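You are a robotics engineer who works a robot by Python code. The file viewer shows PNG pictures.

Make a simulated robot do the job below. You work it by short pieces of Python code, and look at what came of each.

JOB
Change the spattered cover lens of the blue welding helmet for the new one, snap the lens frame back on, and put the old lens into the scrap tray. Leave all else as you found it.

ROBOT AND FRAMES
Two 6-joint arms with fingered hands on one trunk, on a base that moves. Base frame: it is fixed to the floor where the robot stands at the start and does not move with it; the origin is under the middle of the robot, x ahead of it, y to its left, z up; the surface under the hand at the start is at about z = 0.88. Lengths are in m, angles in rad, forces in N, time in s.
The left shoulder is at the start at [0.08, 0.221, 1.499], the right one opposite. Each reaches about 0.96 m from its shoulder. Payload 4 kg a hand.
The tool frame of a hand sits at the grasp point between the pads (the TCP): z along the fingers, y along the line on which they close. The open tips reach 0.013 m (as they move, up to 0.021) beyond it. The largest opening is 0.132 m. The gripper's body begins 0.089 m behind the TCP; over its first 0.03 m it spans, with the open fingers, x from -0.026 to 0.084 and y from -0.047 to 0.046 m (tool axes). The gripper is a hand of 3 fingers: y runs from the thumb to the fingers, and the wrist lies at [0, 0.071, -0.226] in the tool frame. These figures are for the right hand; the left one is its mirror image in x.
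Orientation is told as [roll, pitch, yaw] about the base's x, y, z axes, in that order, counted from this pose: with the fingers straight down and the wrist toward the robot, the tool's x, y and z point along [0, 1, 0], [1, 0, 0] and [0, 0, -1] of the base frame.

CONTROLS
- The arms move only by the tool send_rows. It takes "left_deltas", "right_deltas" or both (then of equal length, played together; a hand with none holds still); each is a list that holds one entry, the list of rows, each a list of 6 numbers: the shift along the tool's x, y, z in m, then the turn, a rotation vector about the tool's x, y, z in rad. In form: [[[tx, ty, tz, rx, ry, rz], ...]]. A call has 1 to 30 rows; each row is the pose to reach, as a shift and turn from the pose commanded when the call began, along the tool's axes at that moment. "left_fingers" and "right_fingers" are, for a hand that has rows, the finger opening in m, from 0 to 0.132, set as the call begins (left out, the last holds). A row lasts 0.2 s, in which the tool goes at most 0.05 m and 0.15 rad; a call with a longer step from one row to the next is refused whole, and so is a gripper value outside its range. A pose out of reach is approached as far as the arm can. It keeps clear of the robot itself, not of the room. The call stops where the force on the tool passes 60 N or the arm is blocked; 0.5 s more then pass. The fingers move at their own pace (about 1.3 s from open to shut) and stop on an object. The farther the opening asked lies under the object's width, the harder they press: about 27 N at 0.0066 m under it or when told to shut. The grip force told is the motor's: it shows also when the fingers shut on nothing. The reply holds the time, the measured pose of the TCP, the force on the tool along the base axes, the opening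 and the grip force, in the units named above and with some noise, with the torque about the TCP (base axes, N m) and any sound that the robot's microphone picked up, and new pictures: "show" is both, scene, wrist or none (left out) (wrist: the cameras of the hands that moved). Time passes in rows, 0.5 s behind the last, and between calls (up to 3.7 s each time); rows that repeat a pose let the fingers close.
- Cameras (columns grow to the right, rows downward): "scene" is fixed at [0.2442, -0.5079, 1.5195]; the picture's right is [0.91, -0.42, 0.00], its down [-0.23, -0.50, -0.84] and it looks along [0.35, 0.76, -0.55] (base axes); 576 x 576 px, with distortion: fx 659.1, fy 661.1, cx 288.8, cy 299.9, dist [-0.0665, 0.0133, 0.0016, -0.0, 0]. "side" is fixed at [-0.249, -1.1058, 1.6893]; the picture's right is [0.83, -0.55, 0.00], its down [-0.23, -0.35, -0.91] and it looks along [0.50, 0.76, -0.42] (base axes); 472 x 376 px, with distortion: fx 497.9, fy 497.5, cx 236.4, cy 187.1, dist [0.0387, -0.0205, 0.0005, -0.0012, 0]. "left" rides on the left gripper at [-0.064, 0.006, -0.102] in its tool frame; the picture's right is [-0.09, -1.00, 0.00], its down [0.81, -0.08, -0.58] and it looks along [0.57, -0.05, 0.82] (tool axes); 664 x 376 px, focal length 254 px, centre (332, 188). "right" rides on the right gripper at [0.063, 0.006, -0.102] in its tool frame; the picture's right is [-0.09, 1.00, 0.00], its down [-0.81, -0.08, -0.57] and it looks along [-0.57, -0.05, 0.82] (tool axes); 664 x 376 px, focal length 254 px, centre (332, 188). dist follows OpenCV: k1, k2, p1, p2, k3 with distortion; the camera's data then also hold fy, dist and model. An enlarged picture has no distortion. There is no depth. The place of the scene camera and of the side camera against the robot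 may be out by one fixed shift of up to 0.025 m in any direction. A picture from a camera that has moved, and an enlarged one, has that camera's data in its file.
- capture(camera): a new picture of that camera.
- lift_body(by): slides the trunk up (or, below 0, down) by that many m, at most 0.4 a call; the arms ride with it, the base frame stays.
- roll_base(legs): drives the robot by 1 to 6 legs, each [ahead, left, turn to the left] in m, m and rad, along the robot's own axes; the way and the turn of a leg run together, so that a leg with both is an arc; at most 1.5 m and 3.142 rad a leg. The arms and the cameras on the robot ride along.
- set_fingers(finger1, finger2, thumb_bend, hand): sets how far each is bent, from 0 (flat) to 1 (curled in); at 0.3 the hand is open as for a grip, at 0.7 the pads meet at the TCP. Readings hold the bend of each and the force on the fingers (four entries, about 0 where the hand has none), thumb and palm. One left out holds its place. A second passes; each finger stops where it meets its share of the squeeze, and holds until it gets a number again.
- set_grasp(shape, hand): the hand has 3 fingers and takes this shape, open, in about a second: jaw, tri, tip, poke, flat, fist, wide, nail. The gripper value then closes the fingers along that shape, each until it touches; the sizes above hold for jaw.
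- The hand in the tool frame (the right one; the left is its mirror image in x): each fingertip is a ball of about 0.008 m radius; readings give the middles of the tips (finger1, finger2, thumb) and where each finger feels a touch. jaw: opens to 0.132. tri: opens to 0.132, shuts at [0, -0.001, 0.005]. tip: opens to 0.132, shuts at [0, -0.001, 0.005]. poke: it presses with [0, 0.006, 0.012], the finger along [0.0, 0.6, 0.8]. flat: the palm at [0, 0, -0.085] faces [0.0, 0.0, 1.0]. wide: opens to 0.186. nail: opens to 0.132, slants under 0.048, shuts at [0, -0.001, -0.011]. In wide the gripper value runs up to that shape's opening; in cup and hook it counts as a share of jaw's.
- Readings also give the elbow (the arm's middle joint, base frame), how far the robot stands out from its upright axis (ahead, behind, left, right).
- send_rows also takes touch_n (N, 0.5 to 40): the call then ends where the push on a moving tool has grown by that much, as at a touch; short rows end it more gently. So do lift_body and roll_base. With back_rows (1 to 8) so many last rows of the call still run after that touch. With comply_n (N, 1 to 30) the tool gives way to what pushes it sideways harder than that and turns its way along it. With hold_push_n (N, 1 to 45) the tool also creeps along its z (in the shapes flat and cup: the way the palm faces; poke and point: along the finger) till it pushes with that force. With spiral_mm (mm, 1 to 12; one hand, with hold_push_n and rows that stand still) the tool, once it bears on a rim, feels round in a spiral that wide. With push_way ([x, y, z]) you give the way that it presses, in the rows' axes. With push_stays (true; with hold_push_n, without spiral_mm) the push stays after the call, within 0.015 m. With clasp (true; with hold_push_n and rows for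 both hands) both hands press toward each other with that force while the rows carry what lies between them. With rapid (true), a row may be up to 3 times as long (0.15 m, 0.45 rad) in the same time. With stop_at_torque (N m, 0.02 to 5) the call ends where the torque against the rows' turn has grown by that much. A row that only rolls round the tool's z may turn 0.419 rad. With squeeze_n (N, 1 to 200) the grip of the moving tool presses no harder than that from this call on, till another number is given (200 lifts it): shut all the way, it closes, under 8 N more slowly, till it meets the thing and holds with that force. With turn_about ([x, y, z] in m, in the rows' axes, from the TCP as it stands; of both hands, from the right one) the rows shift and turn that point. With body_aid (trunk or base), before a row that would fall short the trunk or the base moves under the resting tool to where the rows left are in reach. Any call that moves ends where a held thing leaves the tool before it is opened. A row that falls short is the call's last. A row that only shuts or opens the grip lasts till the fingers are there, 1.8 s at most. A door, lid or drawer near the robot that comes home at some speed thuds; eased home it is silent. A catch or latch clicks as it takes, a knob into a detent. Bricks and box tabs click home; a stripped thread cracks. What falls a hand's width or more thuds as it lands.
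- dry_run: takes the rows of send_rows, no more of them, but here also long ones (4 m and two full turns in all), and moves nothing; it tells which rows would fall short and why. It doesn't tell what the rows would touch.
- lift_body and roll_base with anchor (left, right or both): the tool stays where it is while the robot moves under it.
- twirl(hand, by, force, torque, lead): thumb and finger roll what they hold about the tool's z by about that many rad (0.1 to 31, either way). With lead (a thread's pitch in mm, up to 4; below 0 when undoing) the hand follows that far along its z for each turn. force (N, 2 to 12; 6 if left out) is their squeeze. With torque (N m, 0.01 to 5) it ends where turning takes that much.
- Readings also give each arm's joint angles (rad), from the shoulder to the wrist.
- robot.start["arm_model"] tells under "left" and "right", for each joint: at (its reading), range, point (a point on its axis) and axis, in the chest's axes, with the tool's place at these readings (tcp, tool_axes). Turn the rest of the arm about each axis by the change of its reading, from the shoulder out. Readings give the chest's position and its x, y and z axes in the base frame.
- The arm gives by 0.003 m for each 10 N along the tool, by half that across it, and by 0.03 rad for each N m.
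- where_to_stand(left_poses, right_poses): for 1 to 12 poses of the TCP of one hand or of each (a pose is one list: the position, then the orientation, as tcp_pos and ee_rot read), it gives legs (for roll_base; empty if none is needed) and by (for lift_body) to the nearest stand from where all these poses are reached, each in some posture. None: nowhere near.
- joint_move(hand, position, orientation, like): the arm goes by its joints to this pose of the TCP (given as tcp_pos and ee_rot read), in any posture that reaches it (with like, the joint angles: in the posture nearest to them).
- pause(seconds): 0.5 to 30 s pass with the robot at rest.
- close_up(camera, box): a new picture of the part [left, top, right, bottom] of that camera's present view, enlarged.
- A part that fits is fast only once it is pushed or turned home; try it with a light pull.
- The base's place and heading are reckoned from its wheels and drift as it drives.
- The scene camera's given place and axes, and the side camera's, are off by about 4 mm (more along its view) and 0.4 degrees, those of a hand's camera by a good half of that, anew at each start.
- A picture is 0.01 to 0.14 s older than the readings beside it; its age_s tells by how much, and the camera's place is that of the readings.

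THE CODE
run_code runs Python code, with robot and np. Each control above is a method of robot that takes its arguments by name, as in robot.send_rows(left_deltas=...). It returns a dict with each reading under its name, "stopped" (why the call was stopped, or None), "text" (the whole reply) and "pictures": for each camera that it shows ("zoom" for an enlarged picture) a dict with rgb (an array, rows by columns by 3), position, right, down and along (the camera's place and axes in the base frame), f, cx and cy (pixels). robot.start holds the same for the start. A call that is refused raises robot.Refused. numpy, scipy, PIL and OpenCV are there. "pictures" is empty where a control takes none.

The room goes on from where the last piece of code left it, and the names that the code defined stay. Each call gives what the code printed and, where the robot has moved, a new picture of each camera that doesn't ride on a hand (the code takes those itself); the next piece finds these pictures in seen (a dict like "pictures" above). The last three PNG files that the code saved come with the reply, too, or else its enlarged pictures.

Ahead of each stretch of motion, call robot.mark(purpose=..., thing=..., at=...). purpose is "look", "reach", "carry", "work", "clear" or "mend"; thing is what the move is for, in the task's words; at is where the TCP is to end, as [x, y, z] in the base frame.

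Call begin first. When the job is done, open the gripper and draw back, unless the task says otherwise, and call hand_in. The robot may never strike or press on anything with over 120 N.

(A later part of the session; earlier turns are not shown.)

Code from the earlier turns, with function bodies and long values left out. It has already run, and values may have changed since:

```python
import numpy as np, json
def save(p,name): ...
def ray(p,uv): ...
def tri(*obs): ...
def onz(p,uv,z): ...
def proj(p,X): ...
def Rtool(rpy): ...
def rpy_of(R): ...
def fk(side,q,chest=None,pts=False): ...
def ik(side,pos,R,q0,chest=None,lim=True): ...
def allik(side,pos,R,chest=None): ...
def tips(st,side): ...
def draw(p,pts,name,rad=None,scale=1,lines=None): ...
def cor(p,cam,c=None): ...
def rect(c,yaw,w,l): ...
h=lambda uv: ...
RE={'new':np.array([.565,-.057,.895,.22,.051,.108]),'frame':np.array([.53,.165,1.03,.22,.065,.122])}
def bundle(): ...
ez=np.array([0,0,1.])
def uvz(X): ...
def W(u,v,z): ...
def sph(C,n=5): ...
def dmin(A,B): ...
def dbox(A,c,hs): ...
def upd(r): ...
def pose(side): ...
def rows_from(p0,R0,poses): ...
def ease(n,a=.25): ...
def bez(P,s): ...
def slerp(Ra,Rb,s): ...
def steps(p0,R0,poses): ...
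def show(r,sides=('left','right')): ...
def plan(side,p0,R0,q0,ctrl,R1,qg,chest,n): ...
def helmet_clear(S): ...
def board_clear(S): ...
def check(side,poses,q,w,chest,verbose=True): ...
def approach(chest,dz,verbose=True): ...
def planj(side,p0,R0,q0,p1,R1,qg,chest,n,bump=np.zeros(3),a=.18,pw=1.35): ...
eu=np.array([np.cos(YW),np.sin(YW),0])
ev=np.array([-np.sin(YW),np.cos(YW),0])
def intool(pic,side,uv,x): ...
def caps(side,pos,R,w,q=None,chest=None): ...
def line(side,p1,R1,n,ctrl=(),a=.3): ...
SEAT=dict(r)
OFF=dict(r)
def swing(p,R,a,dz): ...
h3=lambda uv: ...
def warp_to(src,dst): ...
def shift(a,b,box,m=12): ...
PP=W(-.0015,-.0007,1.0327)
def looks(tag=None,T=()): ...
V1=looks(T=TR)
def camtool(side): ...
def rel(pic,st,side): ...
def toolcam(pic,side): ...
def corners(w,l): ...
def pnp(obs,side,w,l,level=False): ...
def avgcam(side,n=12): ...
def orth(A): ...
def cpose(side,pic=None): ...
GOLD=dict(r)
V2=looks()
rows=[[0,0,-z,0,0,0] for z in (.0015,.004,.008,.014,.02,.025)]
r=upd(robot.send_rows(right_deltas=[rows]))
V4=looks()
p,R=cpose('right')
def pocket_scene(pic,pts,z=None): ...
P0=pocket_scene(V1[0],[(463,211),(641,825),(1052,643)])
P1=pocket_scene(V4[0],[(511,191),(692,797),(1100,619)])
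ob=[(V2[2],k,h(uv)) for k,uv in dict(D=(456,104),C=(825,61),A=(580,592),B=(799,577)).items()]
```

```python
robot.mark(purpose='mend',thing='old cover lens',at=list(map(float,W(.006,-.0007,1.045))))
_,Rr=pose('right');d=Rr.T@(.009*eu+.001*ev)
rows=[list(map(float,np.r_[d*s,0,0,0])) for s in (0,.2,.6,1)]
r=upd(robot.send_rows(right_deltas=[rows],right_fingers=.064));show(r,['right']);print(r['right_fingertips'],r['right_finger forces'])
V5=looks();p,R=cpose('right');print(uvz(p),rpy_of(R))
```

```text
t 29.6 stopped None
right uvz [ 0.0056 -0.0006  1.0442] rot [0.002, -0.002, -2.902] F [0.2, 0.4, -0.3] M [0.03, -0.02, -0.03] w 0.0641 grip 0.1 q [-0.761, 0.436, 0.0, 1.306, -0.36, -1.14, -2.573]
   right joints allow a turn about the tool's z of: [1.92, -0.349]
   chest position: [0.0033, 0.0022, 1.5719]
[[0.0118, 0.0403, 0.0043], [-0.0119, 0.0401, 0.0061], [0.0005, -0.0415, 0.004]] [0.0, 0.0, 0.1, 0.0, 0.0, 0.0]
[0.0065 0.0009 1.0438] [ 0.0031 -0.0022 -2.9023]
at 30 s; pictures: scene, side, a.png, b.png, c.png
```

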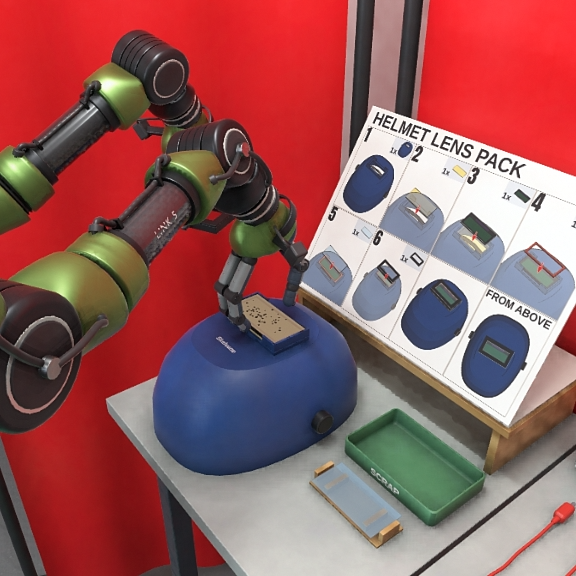

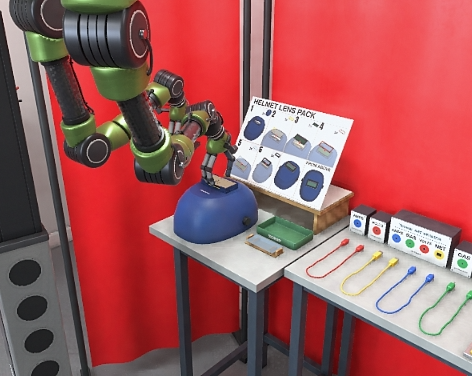

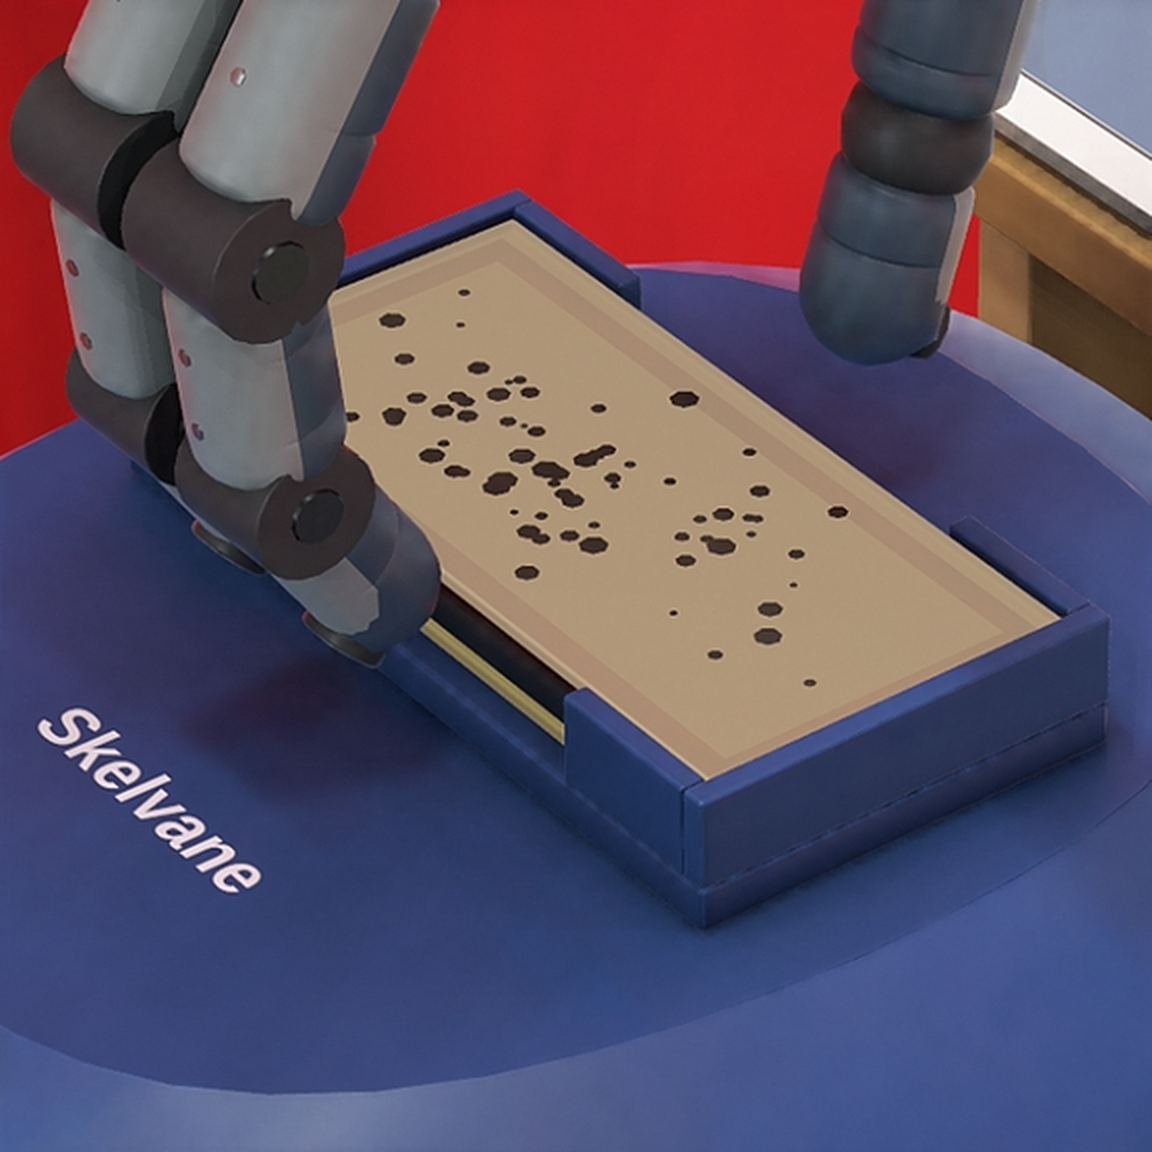

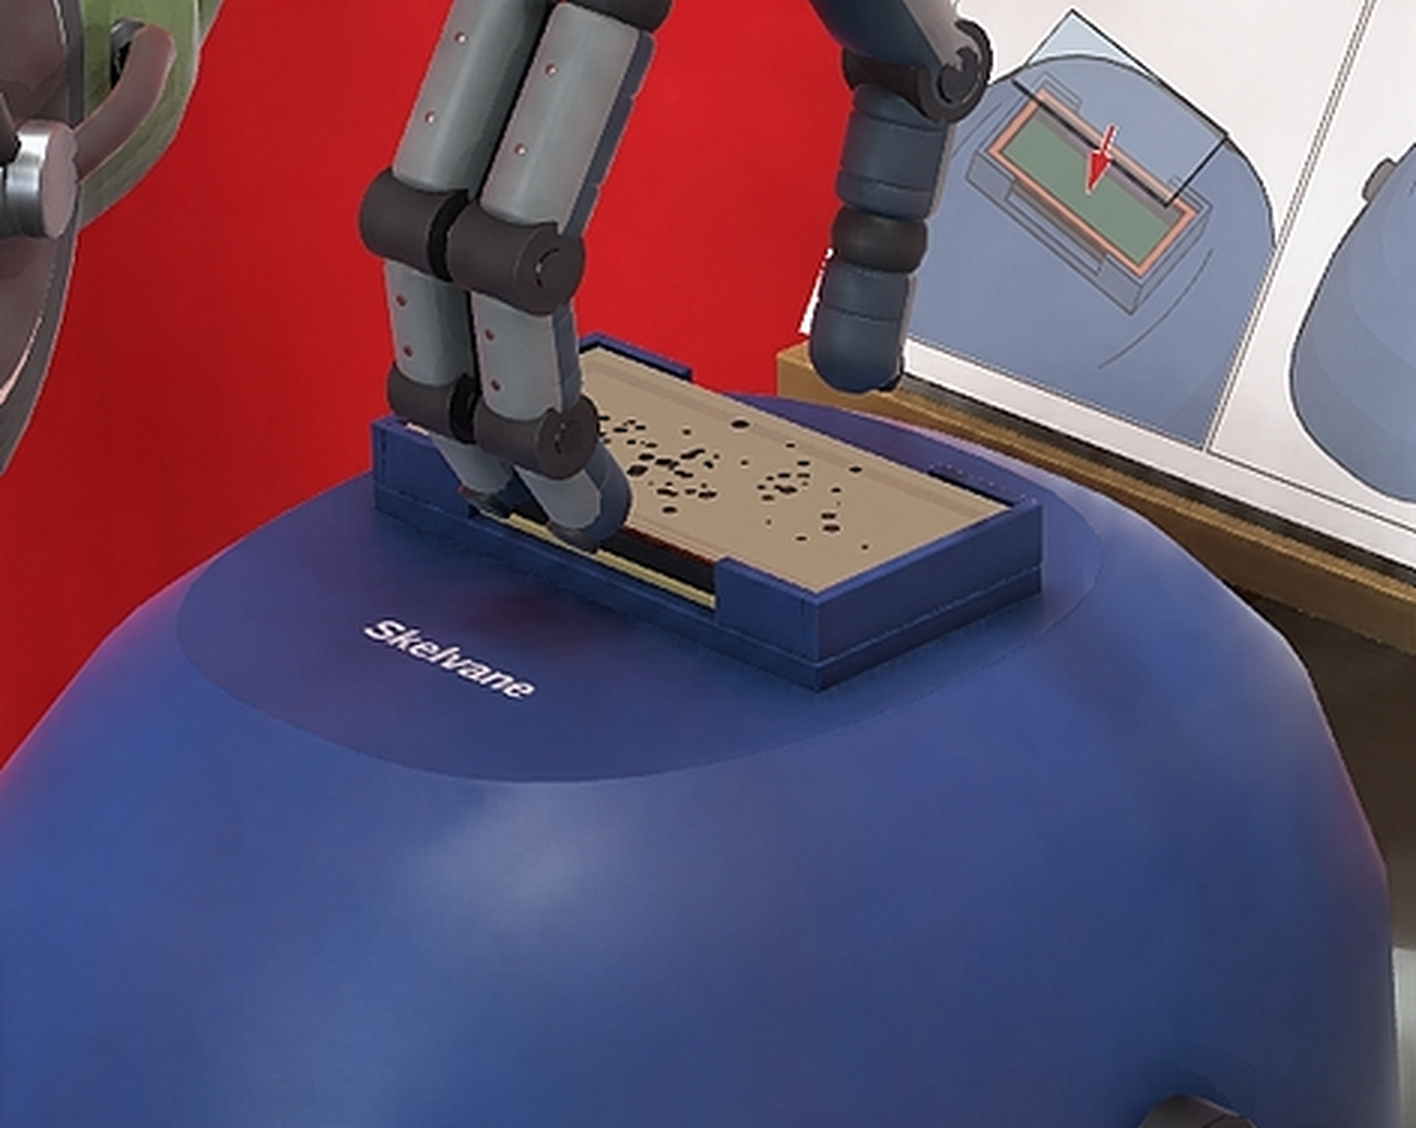

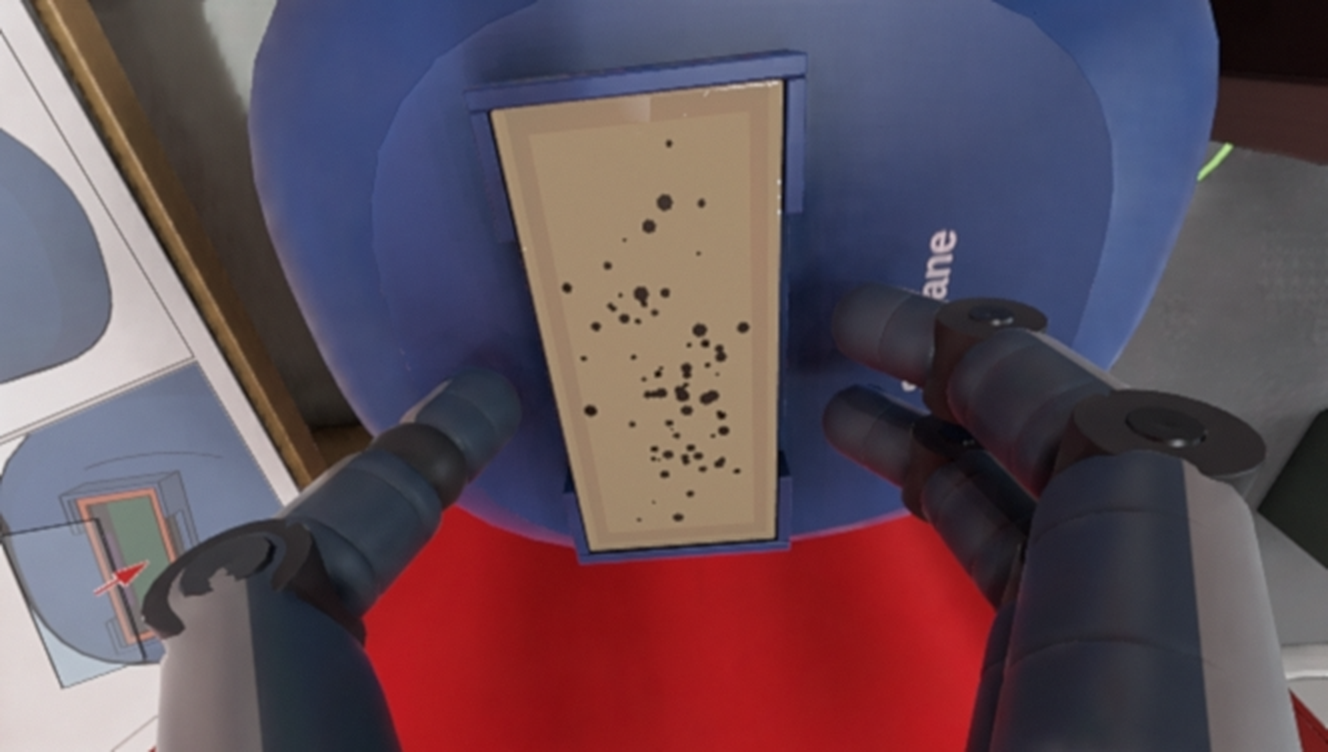

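```python
def lp(pic,d,w=.0508,l=.108,level=True,hh=h): return pnp([(pic,k,hh(uv)) for k,uv in d.items()],'right',w,l,level)
a1=lp(V1[2],dict(D=(483,125),C=(799,92),A=(588,582),B=(785,569)))
a2=lp(V2[2],dict(D=(487,124),C=(802,91),A=(592,580),B=(787,567)))
a5=lp(V5[2],dict(D=(490,111),C=(783,80),A=(589,552),B=(776,539)))
print(a1,a2,a5,sep='\n')
P2=pocket_scene(V5[0],[(519,188),(701,794),(1109,615)]);print(P2-P0)
print('nail',uvz(tri((cor(V5[0],'scene'),h((375,667))),(cor(V5[1],'side'),h3((592,552))))[0]))
for nm,a,b in [('notch floor',(567,778),(716,623)),('wall top',(701,794),(822,597)),('lens A',(514,219),(596,347))]:
    print(nm,uvz(tri((cor(V5[0],'scene'),h(a)),(cor(V5[1],'side'),h3(b)))[0]))
```

```text
(array([ 0.0002,  0.0012, -0.0049,  0.0001, -0.    , -0.0035]), np.float64(1.0743053169532573))
(array([-0.0005,  0.0012, -0.0055,  0.    , -0.    , -0.0016]), np.float64(0.6258360807573808))
(array([ 0.0011,  0.0002, -0.0149,  0.    , -0.    , -0.0017]), np.float64(0.7659640639682266))
[[0.0086 0.0002 0.    ]
 [0.0086 0.0006 0.    ]
 [0.0087 0.0003 0.    ]]
nail [-0.0368 -0.0164  1.0313]
notch floor [-0.0202 -0.0304  1.0162]
wall top [-0.0216 -0.0586  1.0311]
lens A [0.034  0.0559 1.0274]
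at 30 s; pictures: none, as the robot has not moved
```

```python
def rel_rows(side,d,rot=(0,0,0),S=(.15,.45,.8,1)):
    _,R=pose(side);a=R.T@np.array(d);b=R.T@np.array(rot,float)
    return [list(map(float,np.r_[a*s,b*s])) for s in S]
robot.mark(purpose='mend',thing='old cover lens, gripped anew',at=list(map(float,W(.0074,0,1.0305))))
r=upd(robot.send_rows(right_deltas=[rel_rows('right',.0015*eu-.0132*ez)]));show(r,['right'])
r=upd(robot.send_rows(right_deltas=[[[0]*6]],right_fingers=0.0,squeeze_n=6));show(r,['right']);print(r['right_fingertips'],r['right_finger forces'],r['right_touch'])
GOLD=dict(r);V6=looks();p,R=cpose('right');print(uvz(p),rpy_of(R))
```

```text
t 30.8 stopped None
right uvz [ 0.0071 -0.0011  1.0304] rot [0.002, -0.002, -2.902] F [0.0, 0.7, 0.4] M [-0.02, -0.02, 0.01] w 0.0641 grip 0.0 q [-0.757, 0.44, 0.0, 1.262, -0.367, -1.1, -2.56]
   right joints allow a turn about the tool's z of: [1.745, -0.349]
   chest position: [0.0032, 0.0021, 1.572]
t 32.2 stopped None
right uvz [ 0.0072 -0.001   1.0302] rot [0.002, -0.002, -2.902] F [0.8, 0.8, -0.3] M [0.02, -0.02, -0.01] w 0.0468 grip 6.0 q [-0.757, 0.44, 0.0, 1.262, -0.367, -1.1, -2.559]
   right joints allow a turn about the tool's z of: [1.745, -0.349]
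   chest position: [0.0033, 0.0022, 1.5719]
[[0.0119, 0.0314, 0.0053], [-0.0126, 0.0305, 0.0057], [-0.0001, -0.032, 0.0039]] [2.7, 2.9, 0.0, 0.1, 5.8, 0.0] [[0.0124, 0.0263, 0.0027], [-0.0106, 0.0259, 0.0026], [-0.0001, -0.0249, 0.004]]
[0.0092 0.     1.0285] [ 0.0024 -0.0017 -2.9023]
at 32 s; pictures: scene, side, a.png, b.png, c.png
```

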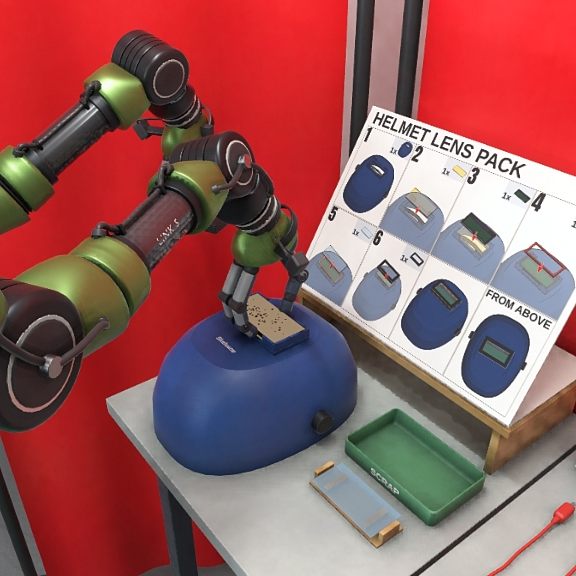

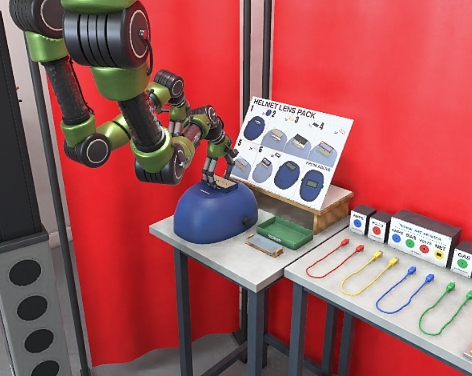

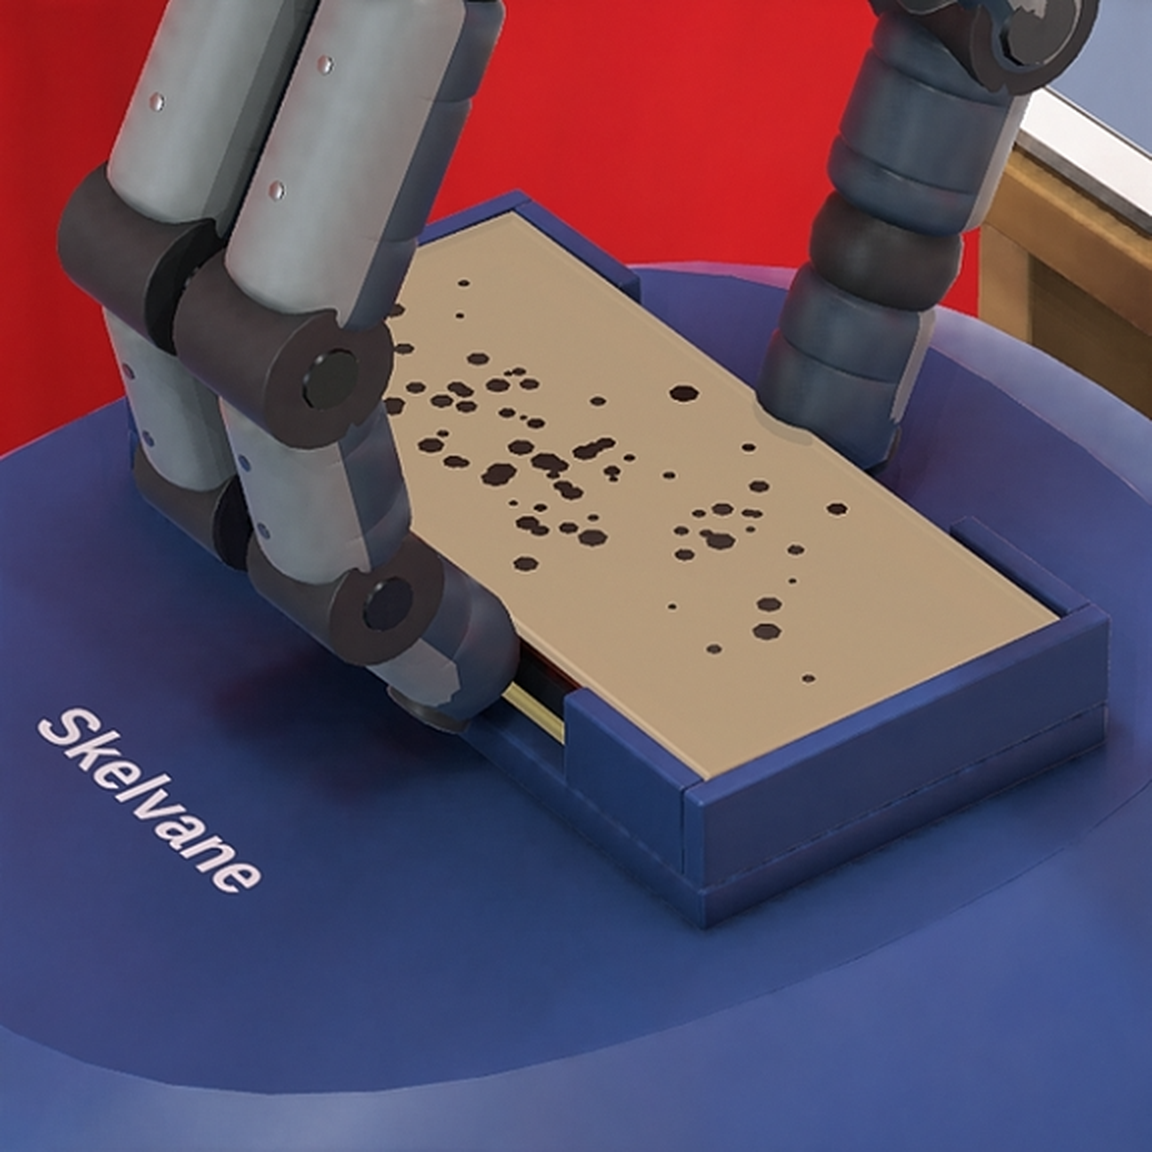

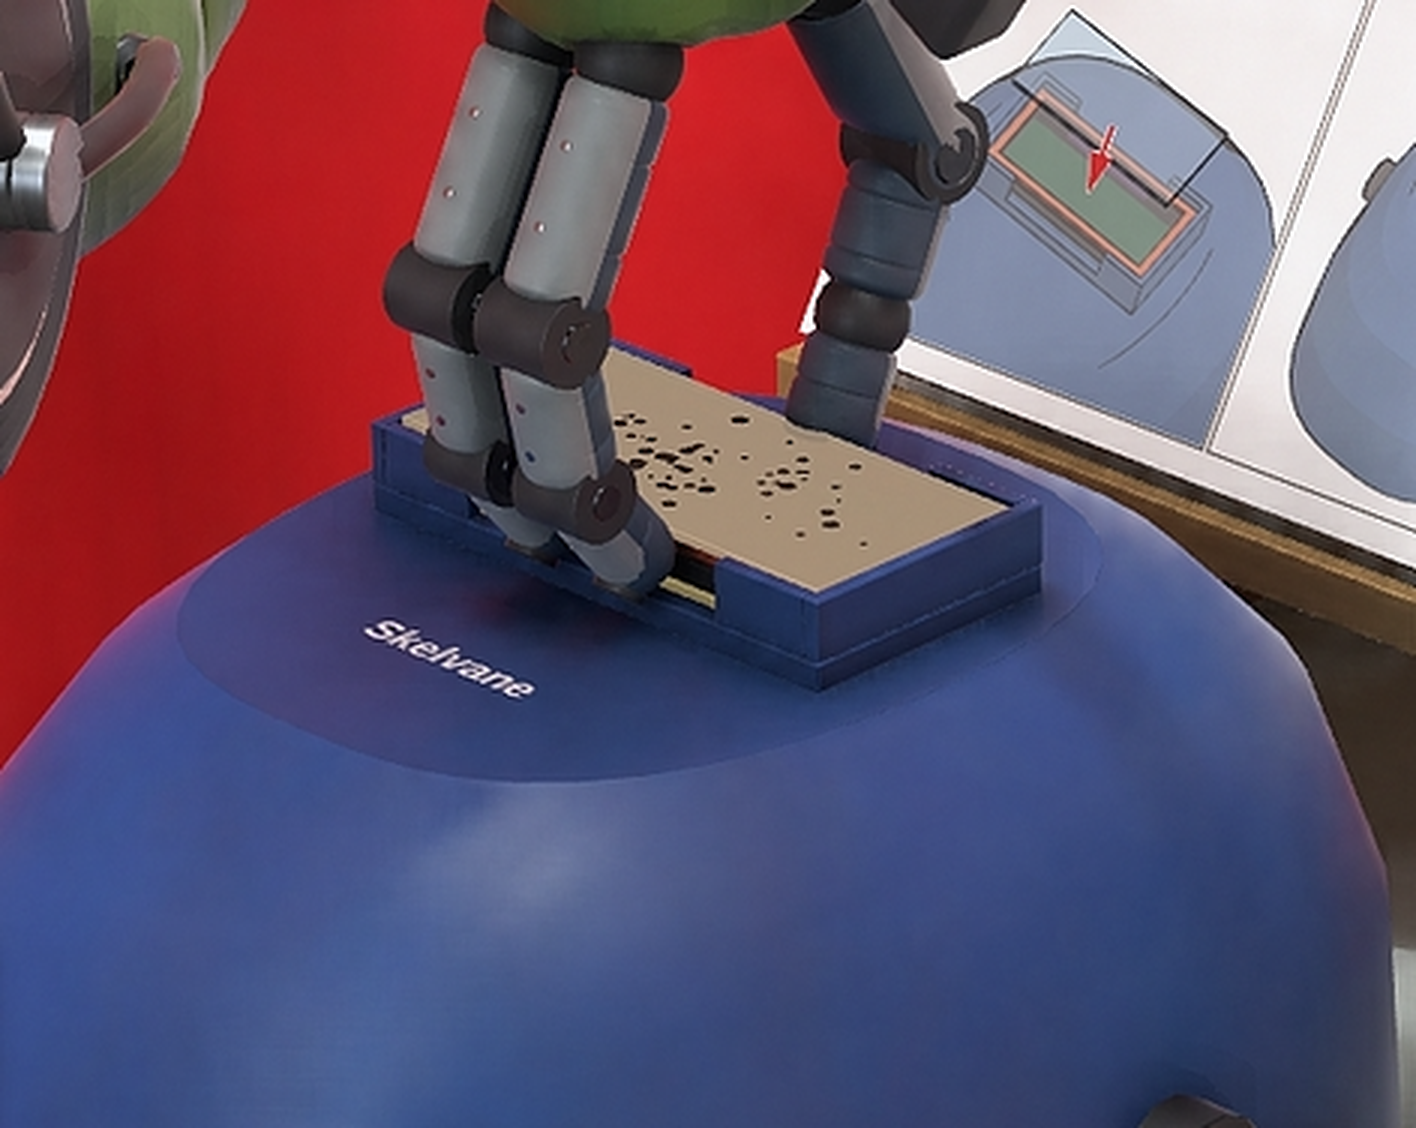

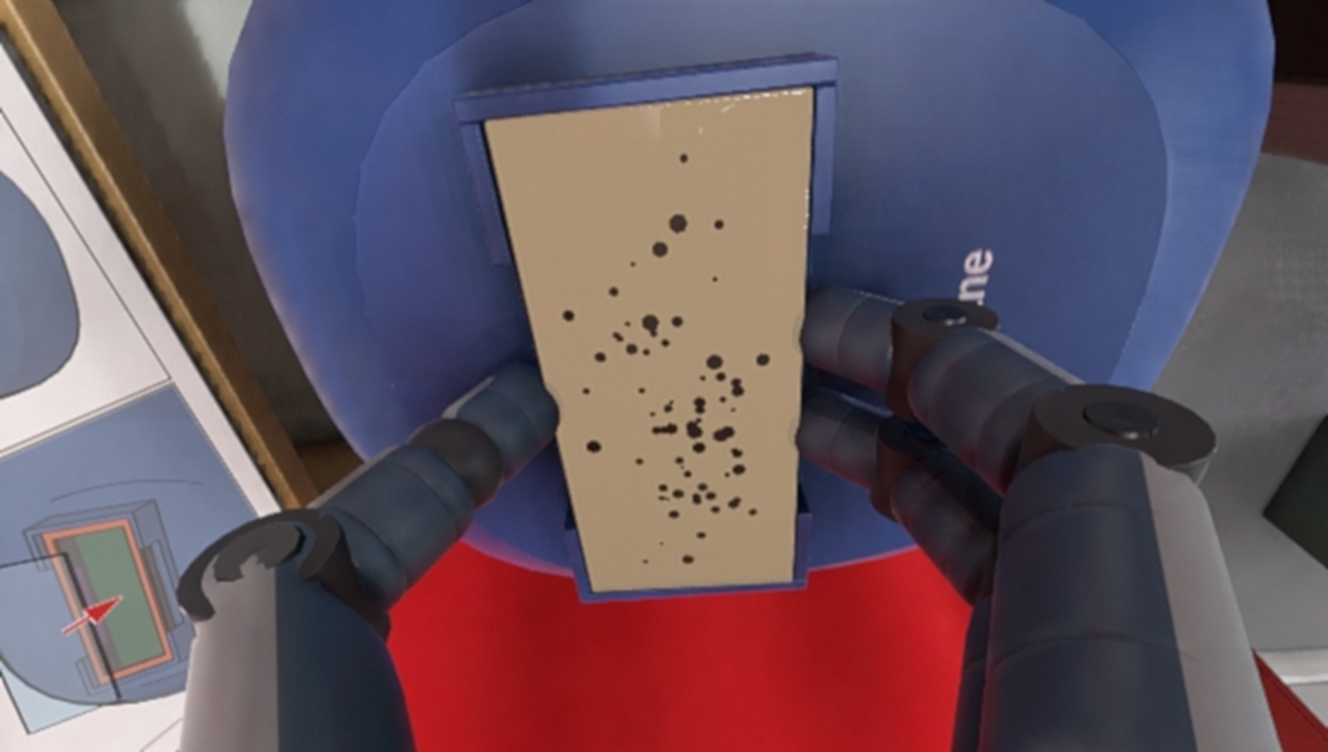

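```python
robot.mark(purpose='carry',thing='old cover lens',at=list(map(float,W(.0074,0,1.055))))
rows=[[0,0,-z,0,0,0] for z in (.0015,.004,.008,.013,.019,.025)]
r=upd(robot.send_rows(right_deltas=[rows]));show(r,['right']);print(r['right_fingertips'],r['right_finger forces'],r['right_touch'])
V7=looks()
```

```text
t 33.8 stopped stopped in row 6 (right hand): the held thing left the tool; the commanded pose is now the measured one
right uvz [ 0.0078 -0.0012  1.0426] rot [0.002, -0.002, -2.902] F [-0.9, -0.1, 1.0] M [0.01, -0.04, 0.02] w 0.0311 grip 5.1 q [-0.757, 0.442, 0.0, 1.295, -0.36, -1.131, -2.573]
   right joints allow a turn about the tool's z of: [1.92, -0.349]
   chest position: [0.0029, 0.0021, 1.572]
   stopped in row 6 (right hand): the held thing left the tool; the commanded pose is now the measured one
[[0.0119, 0.0236, 0.0055], [-0.0108, 0.0235, 0.0052], [0.0001, -0.0213, 0.0035]] [0.6, 1.0, 0.0, 0.1, 3.7, 0.1] [[0.012, 0.0187, 0.009], [-0.0117, 0.0191, 0.0066], [0.0047, -0.0232, 0.0128]]
at 34 s; pictures: scene, side, a.png, b.png, c.png
```

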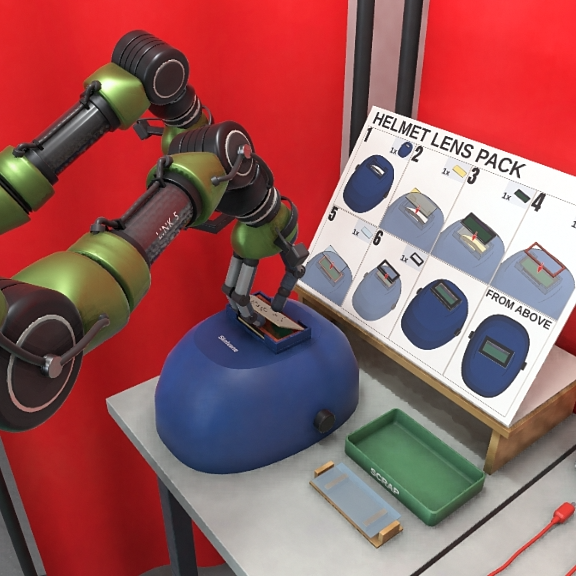

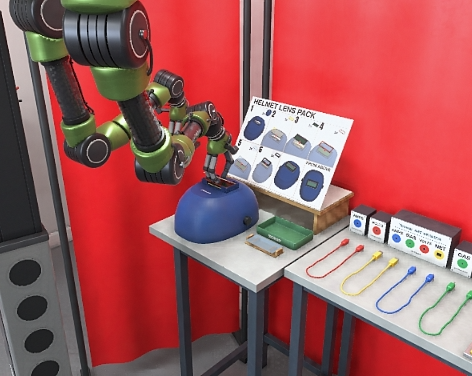

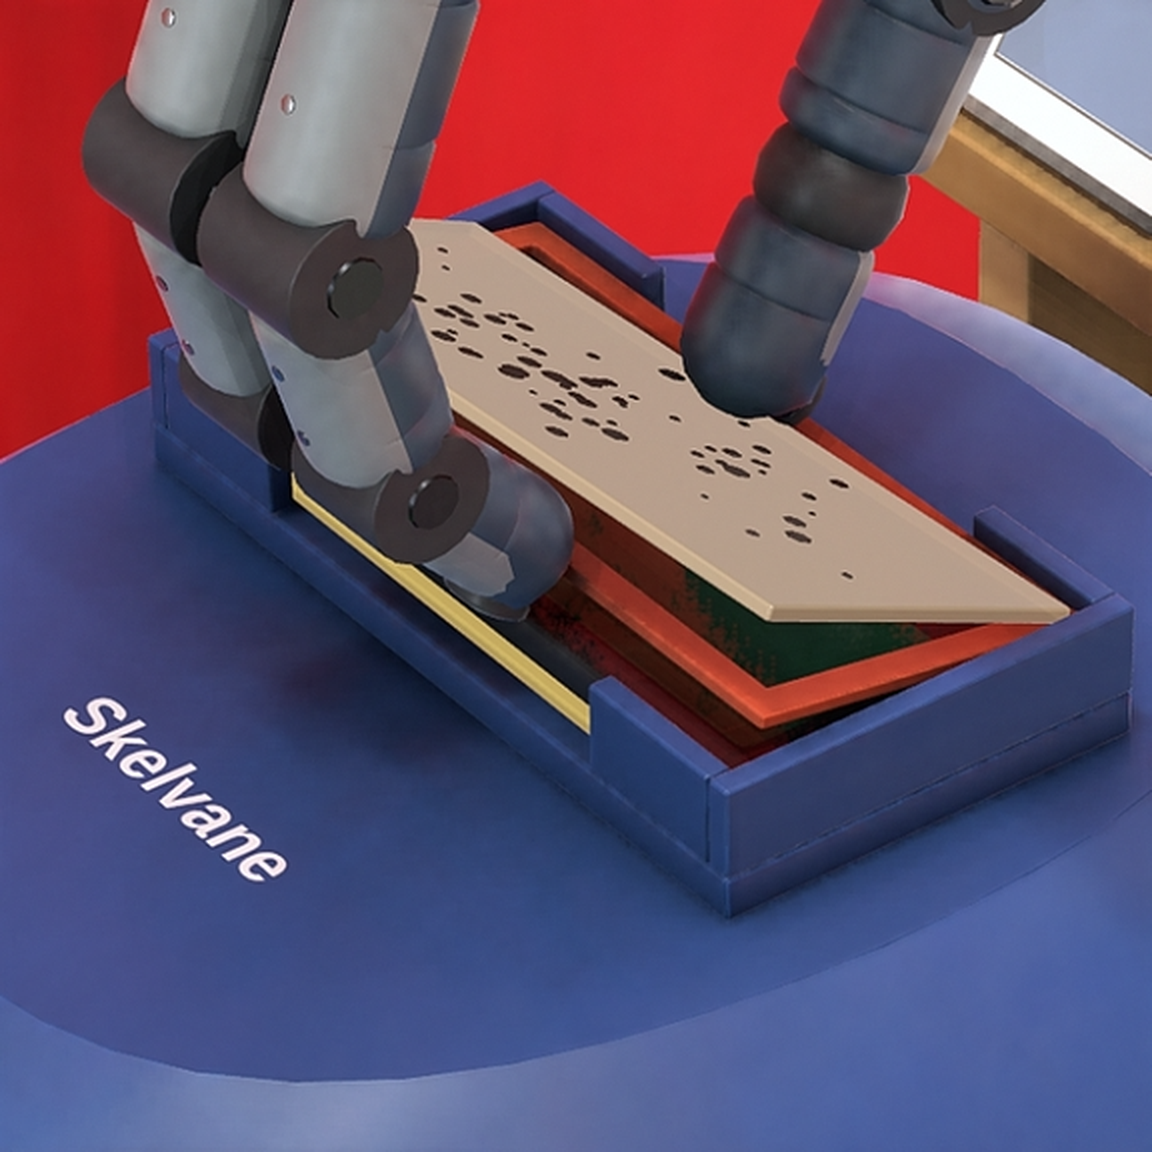

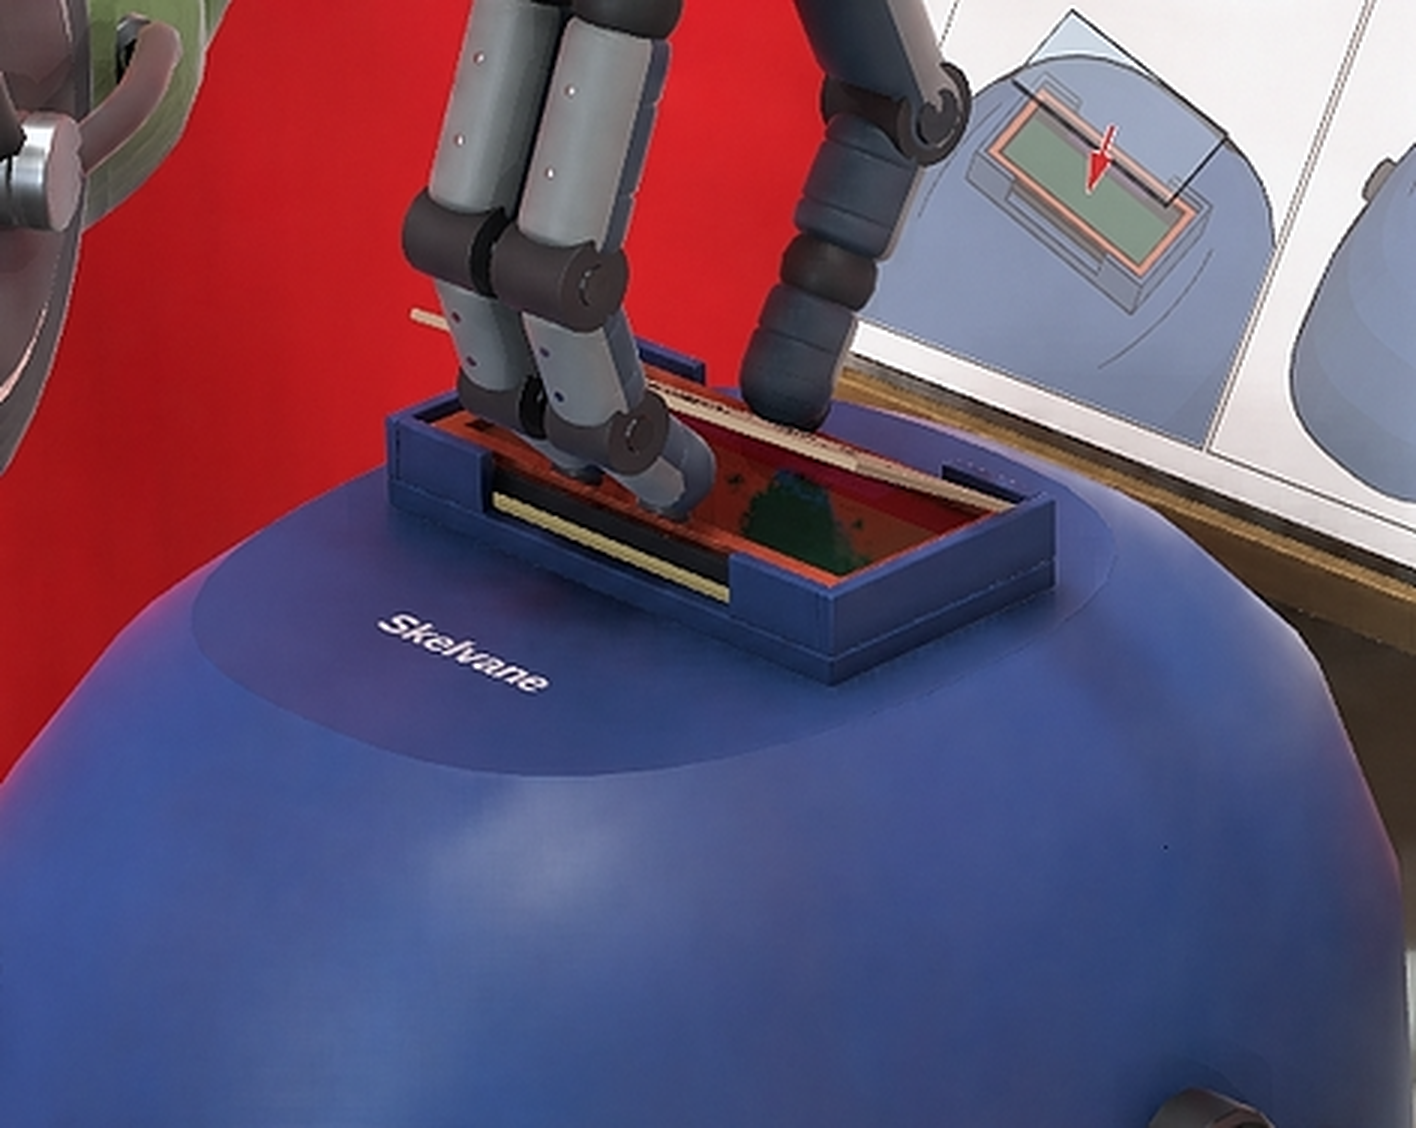

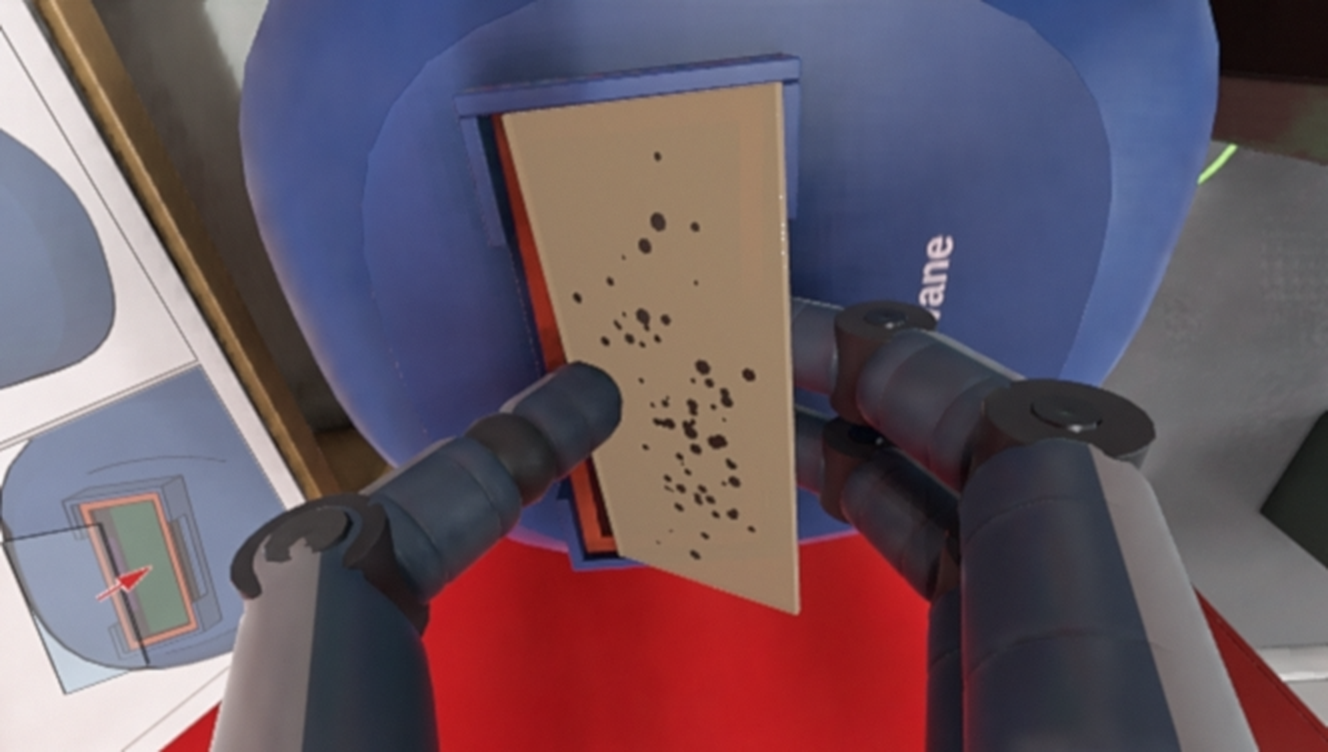

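```python
V8=looks();print([v['age_s'] for v in V7],[v['age_s'] for v in V8])
```

```text
[0.094, 0.04, 0.027] [0.037, 0.074, 0.05]
at 34 s; pictures: a.png, b.png, c.png
```

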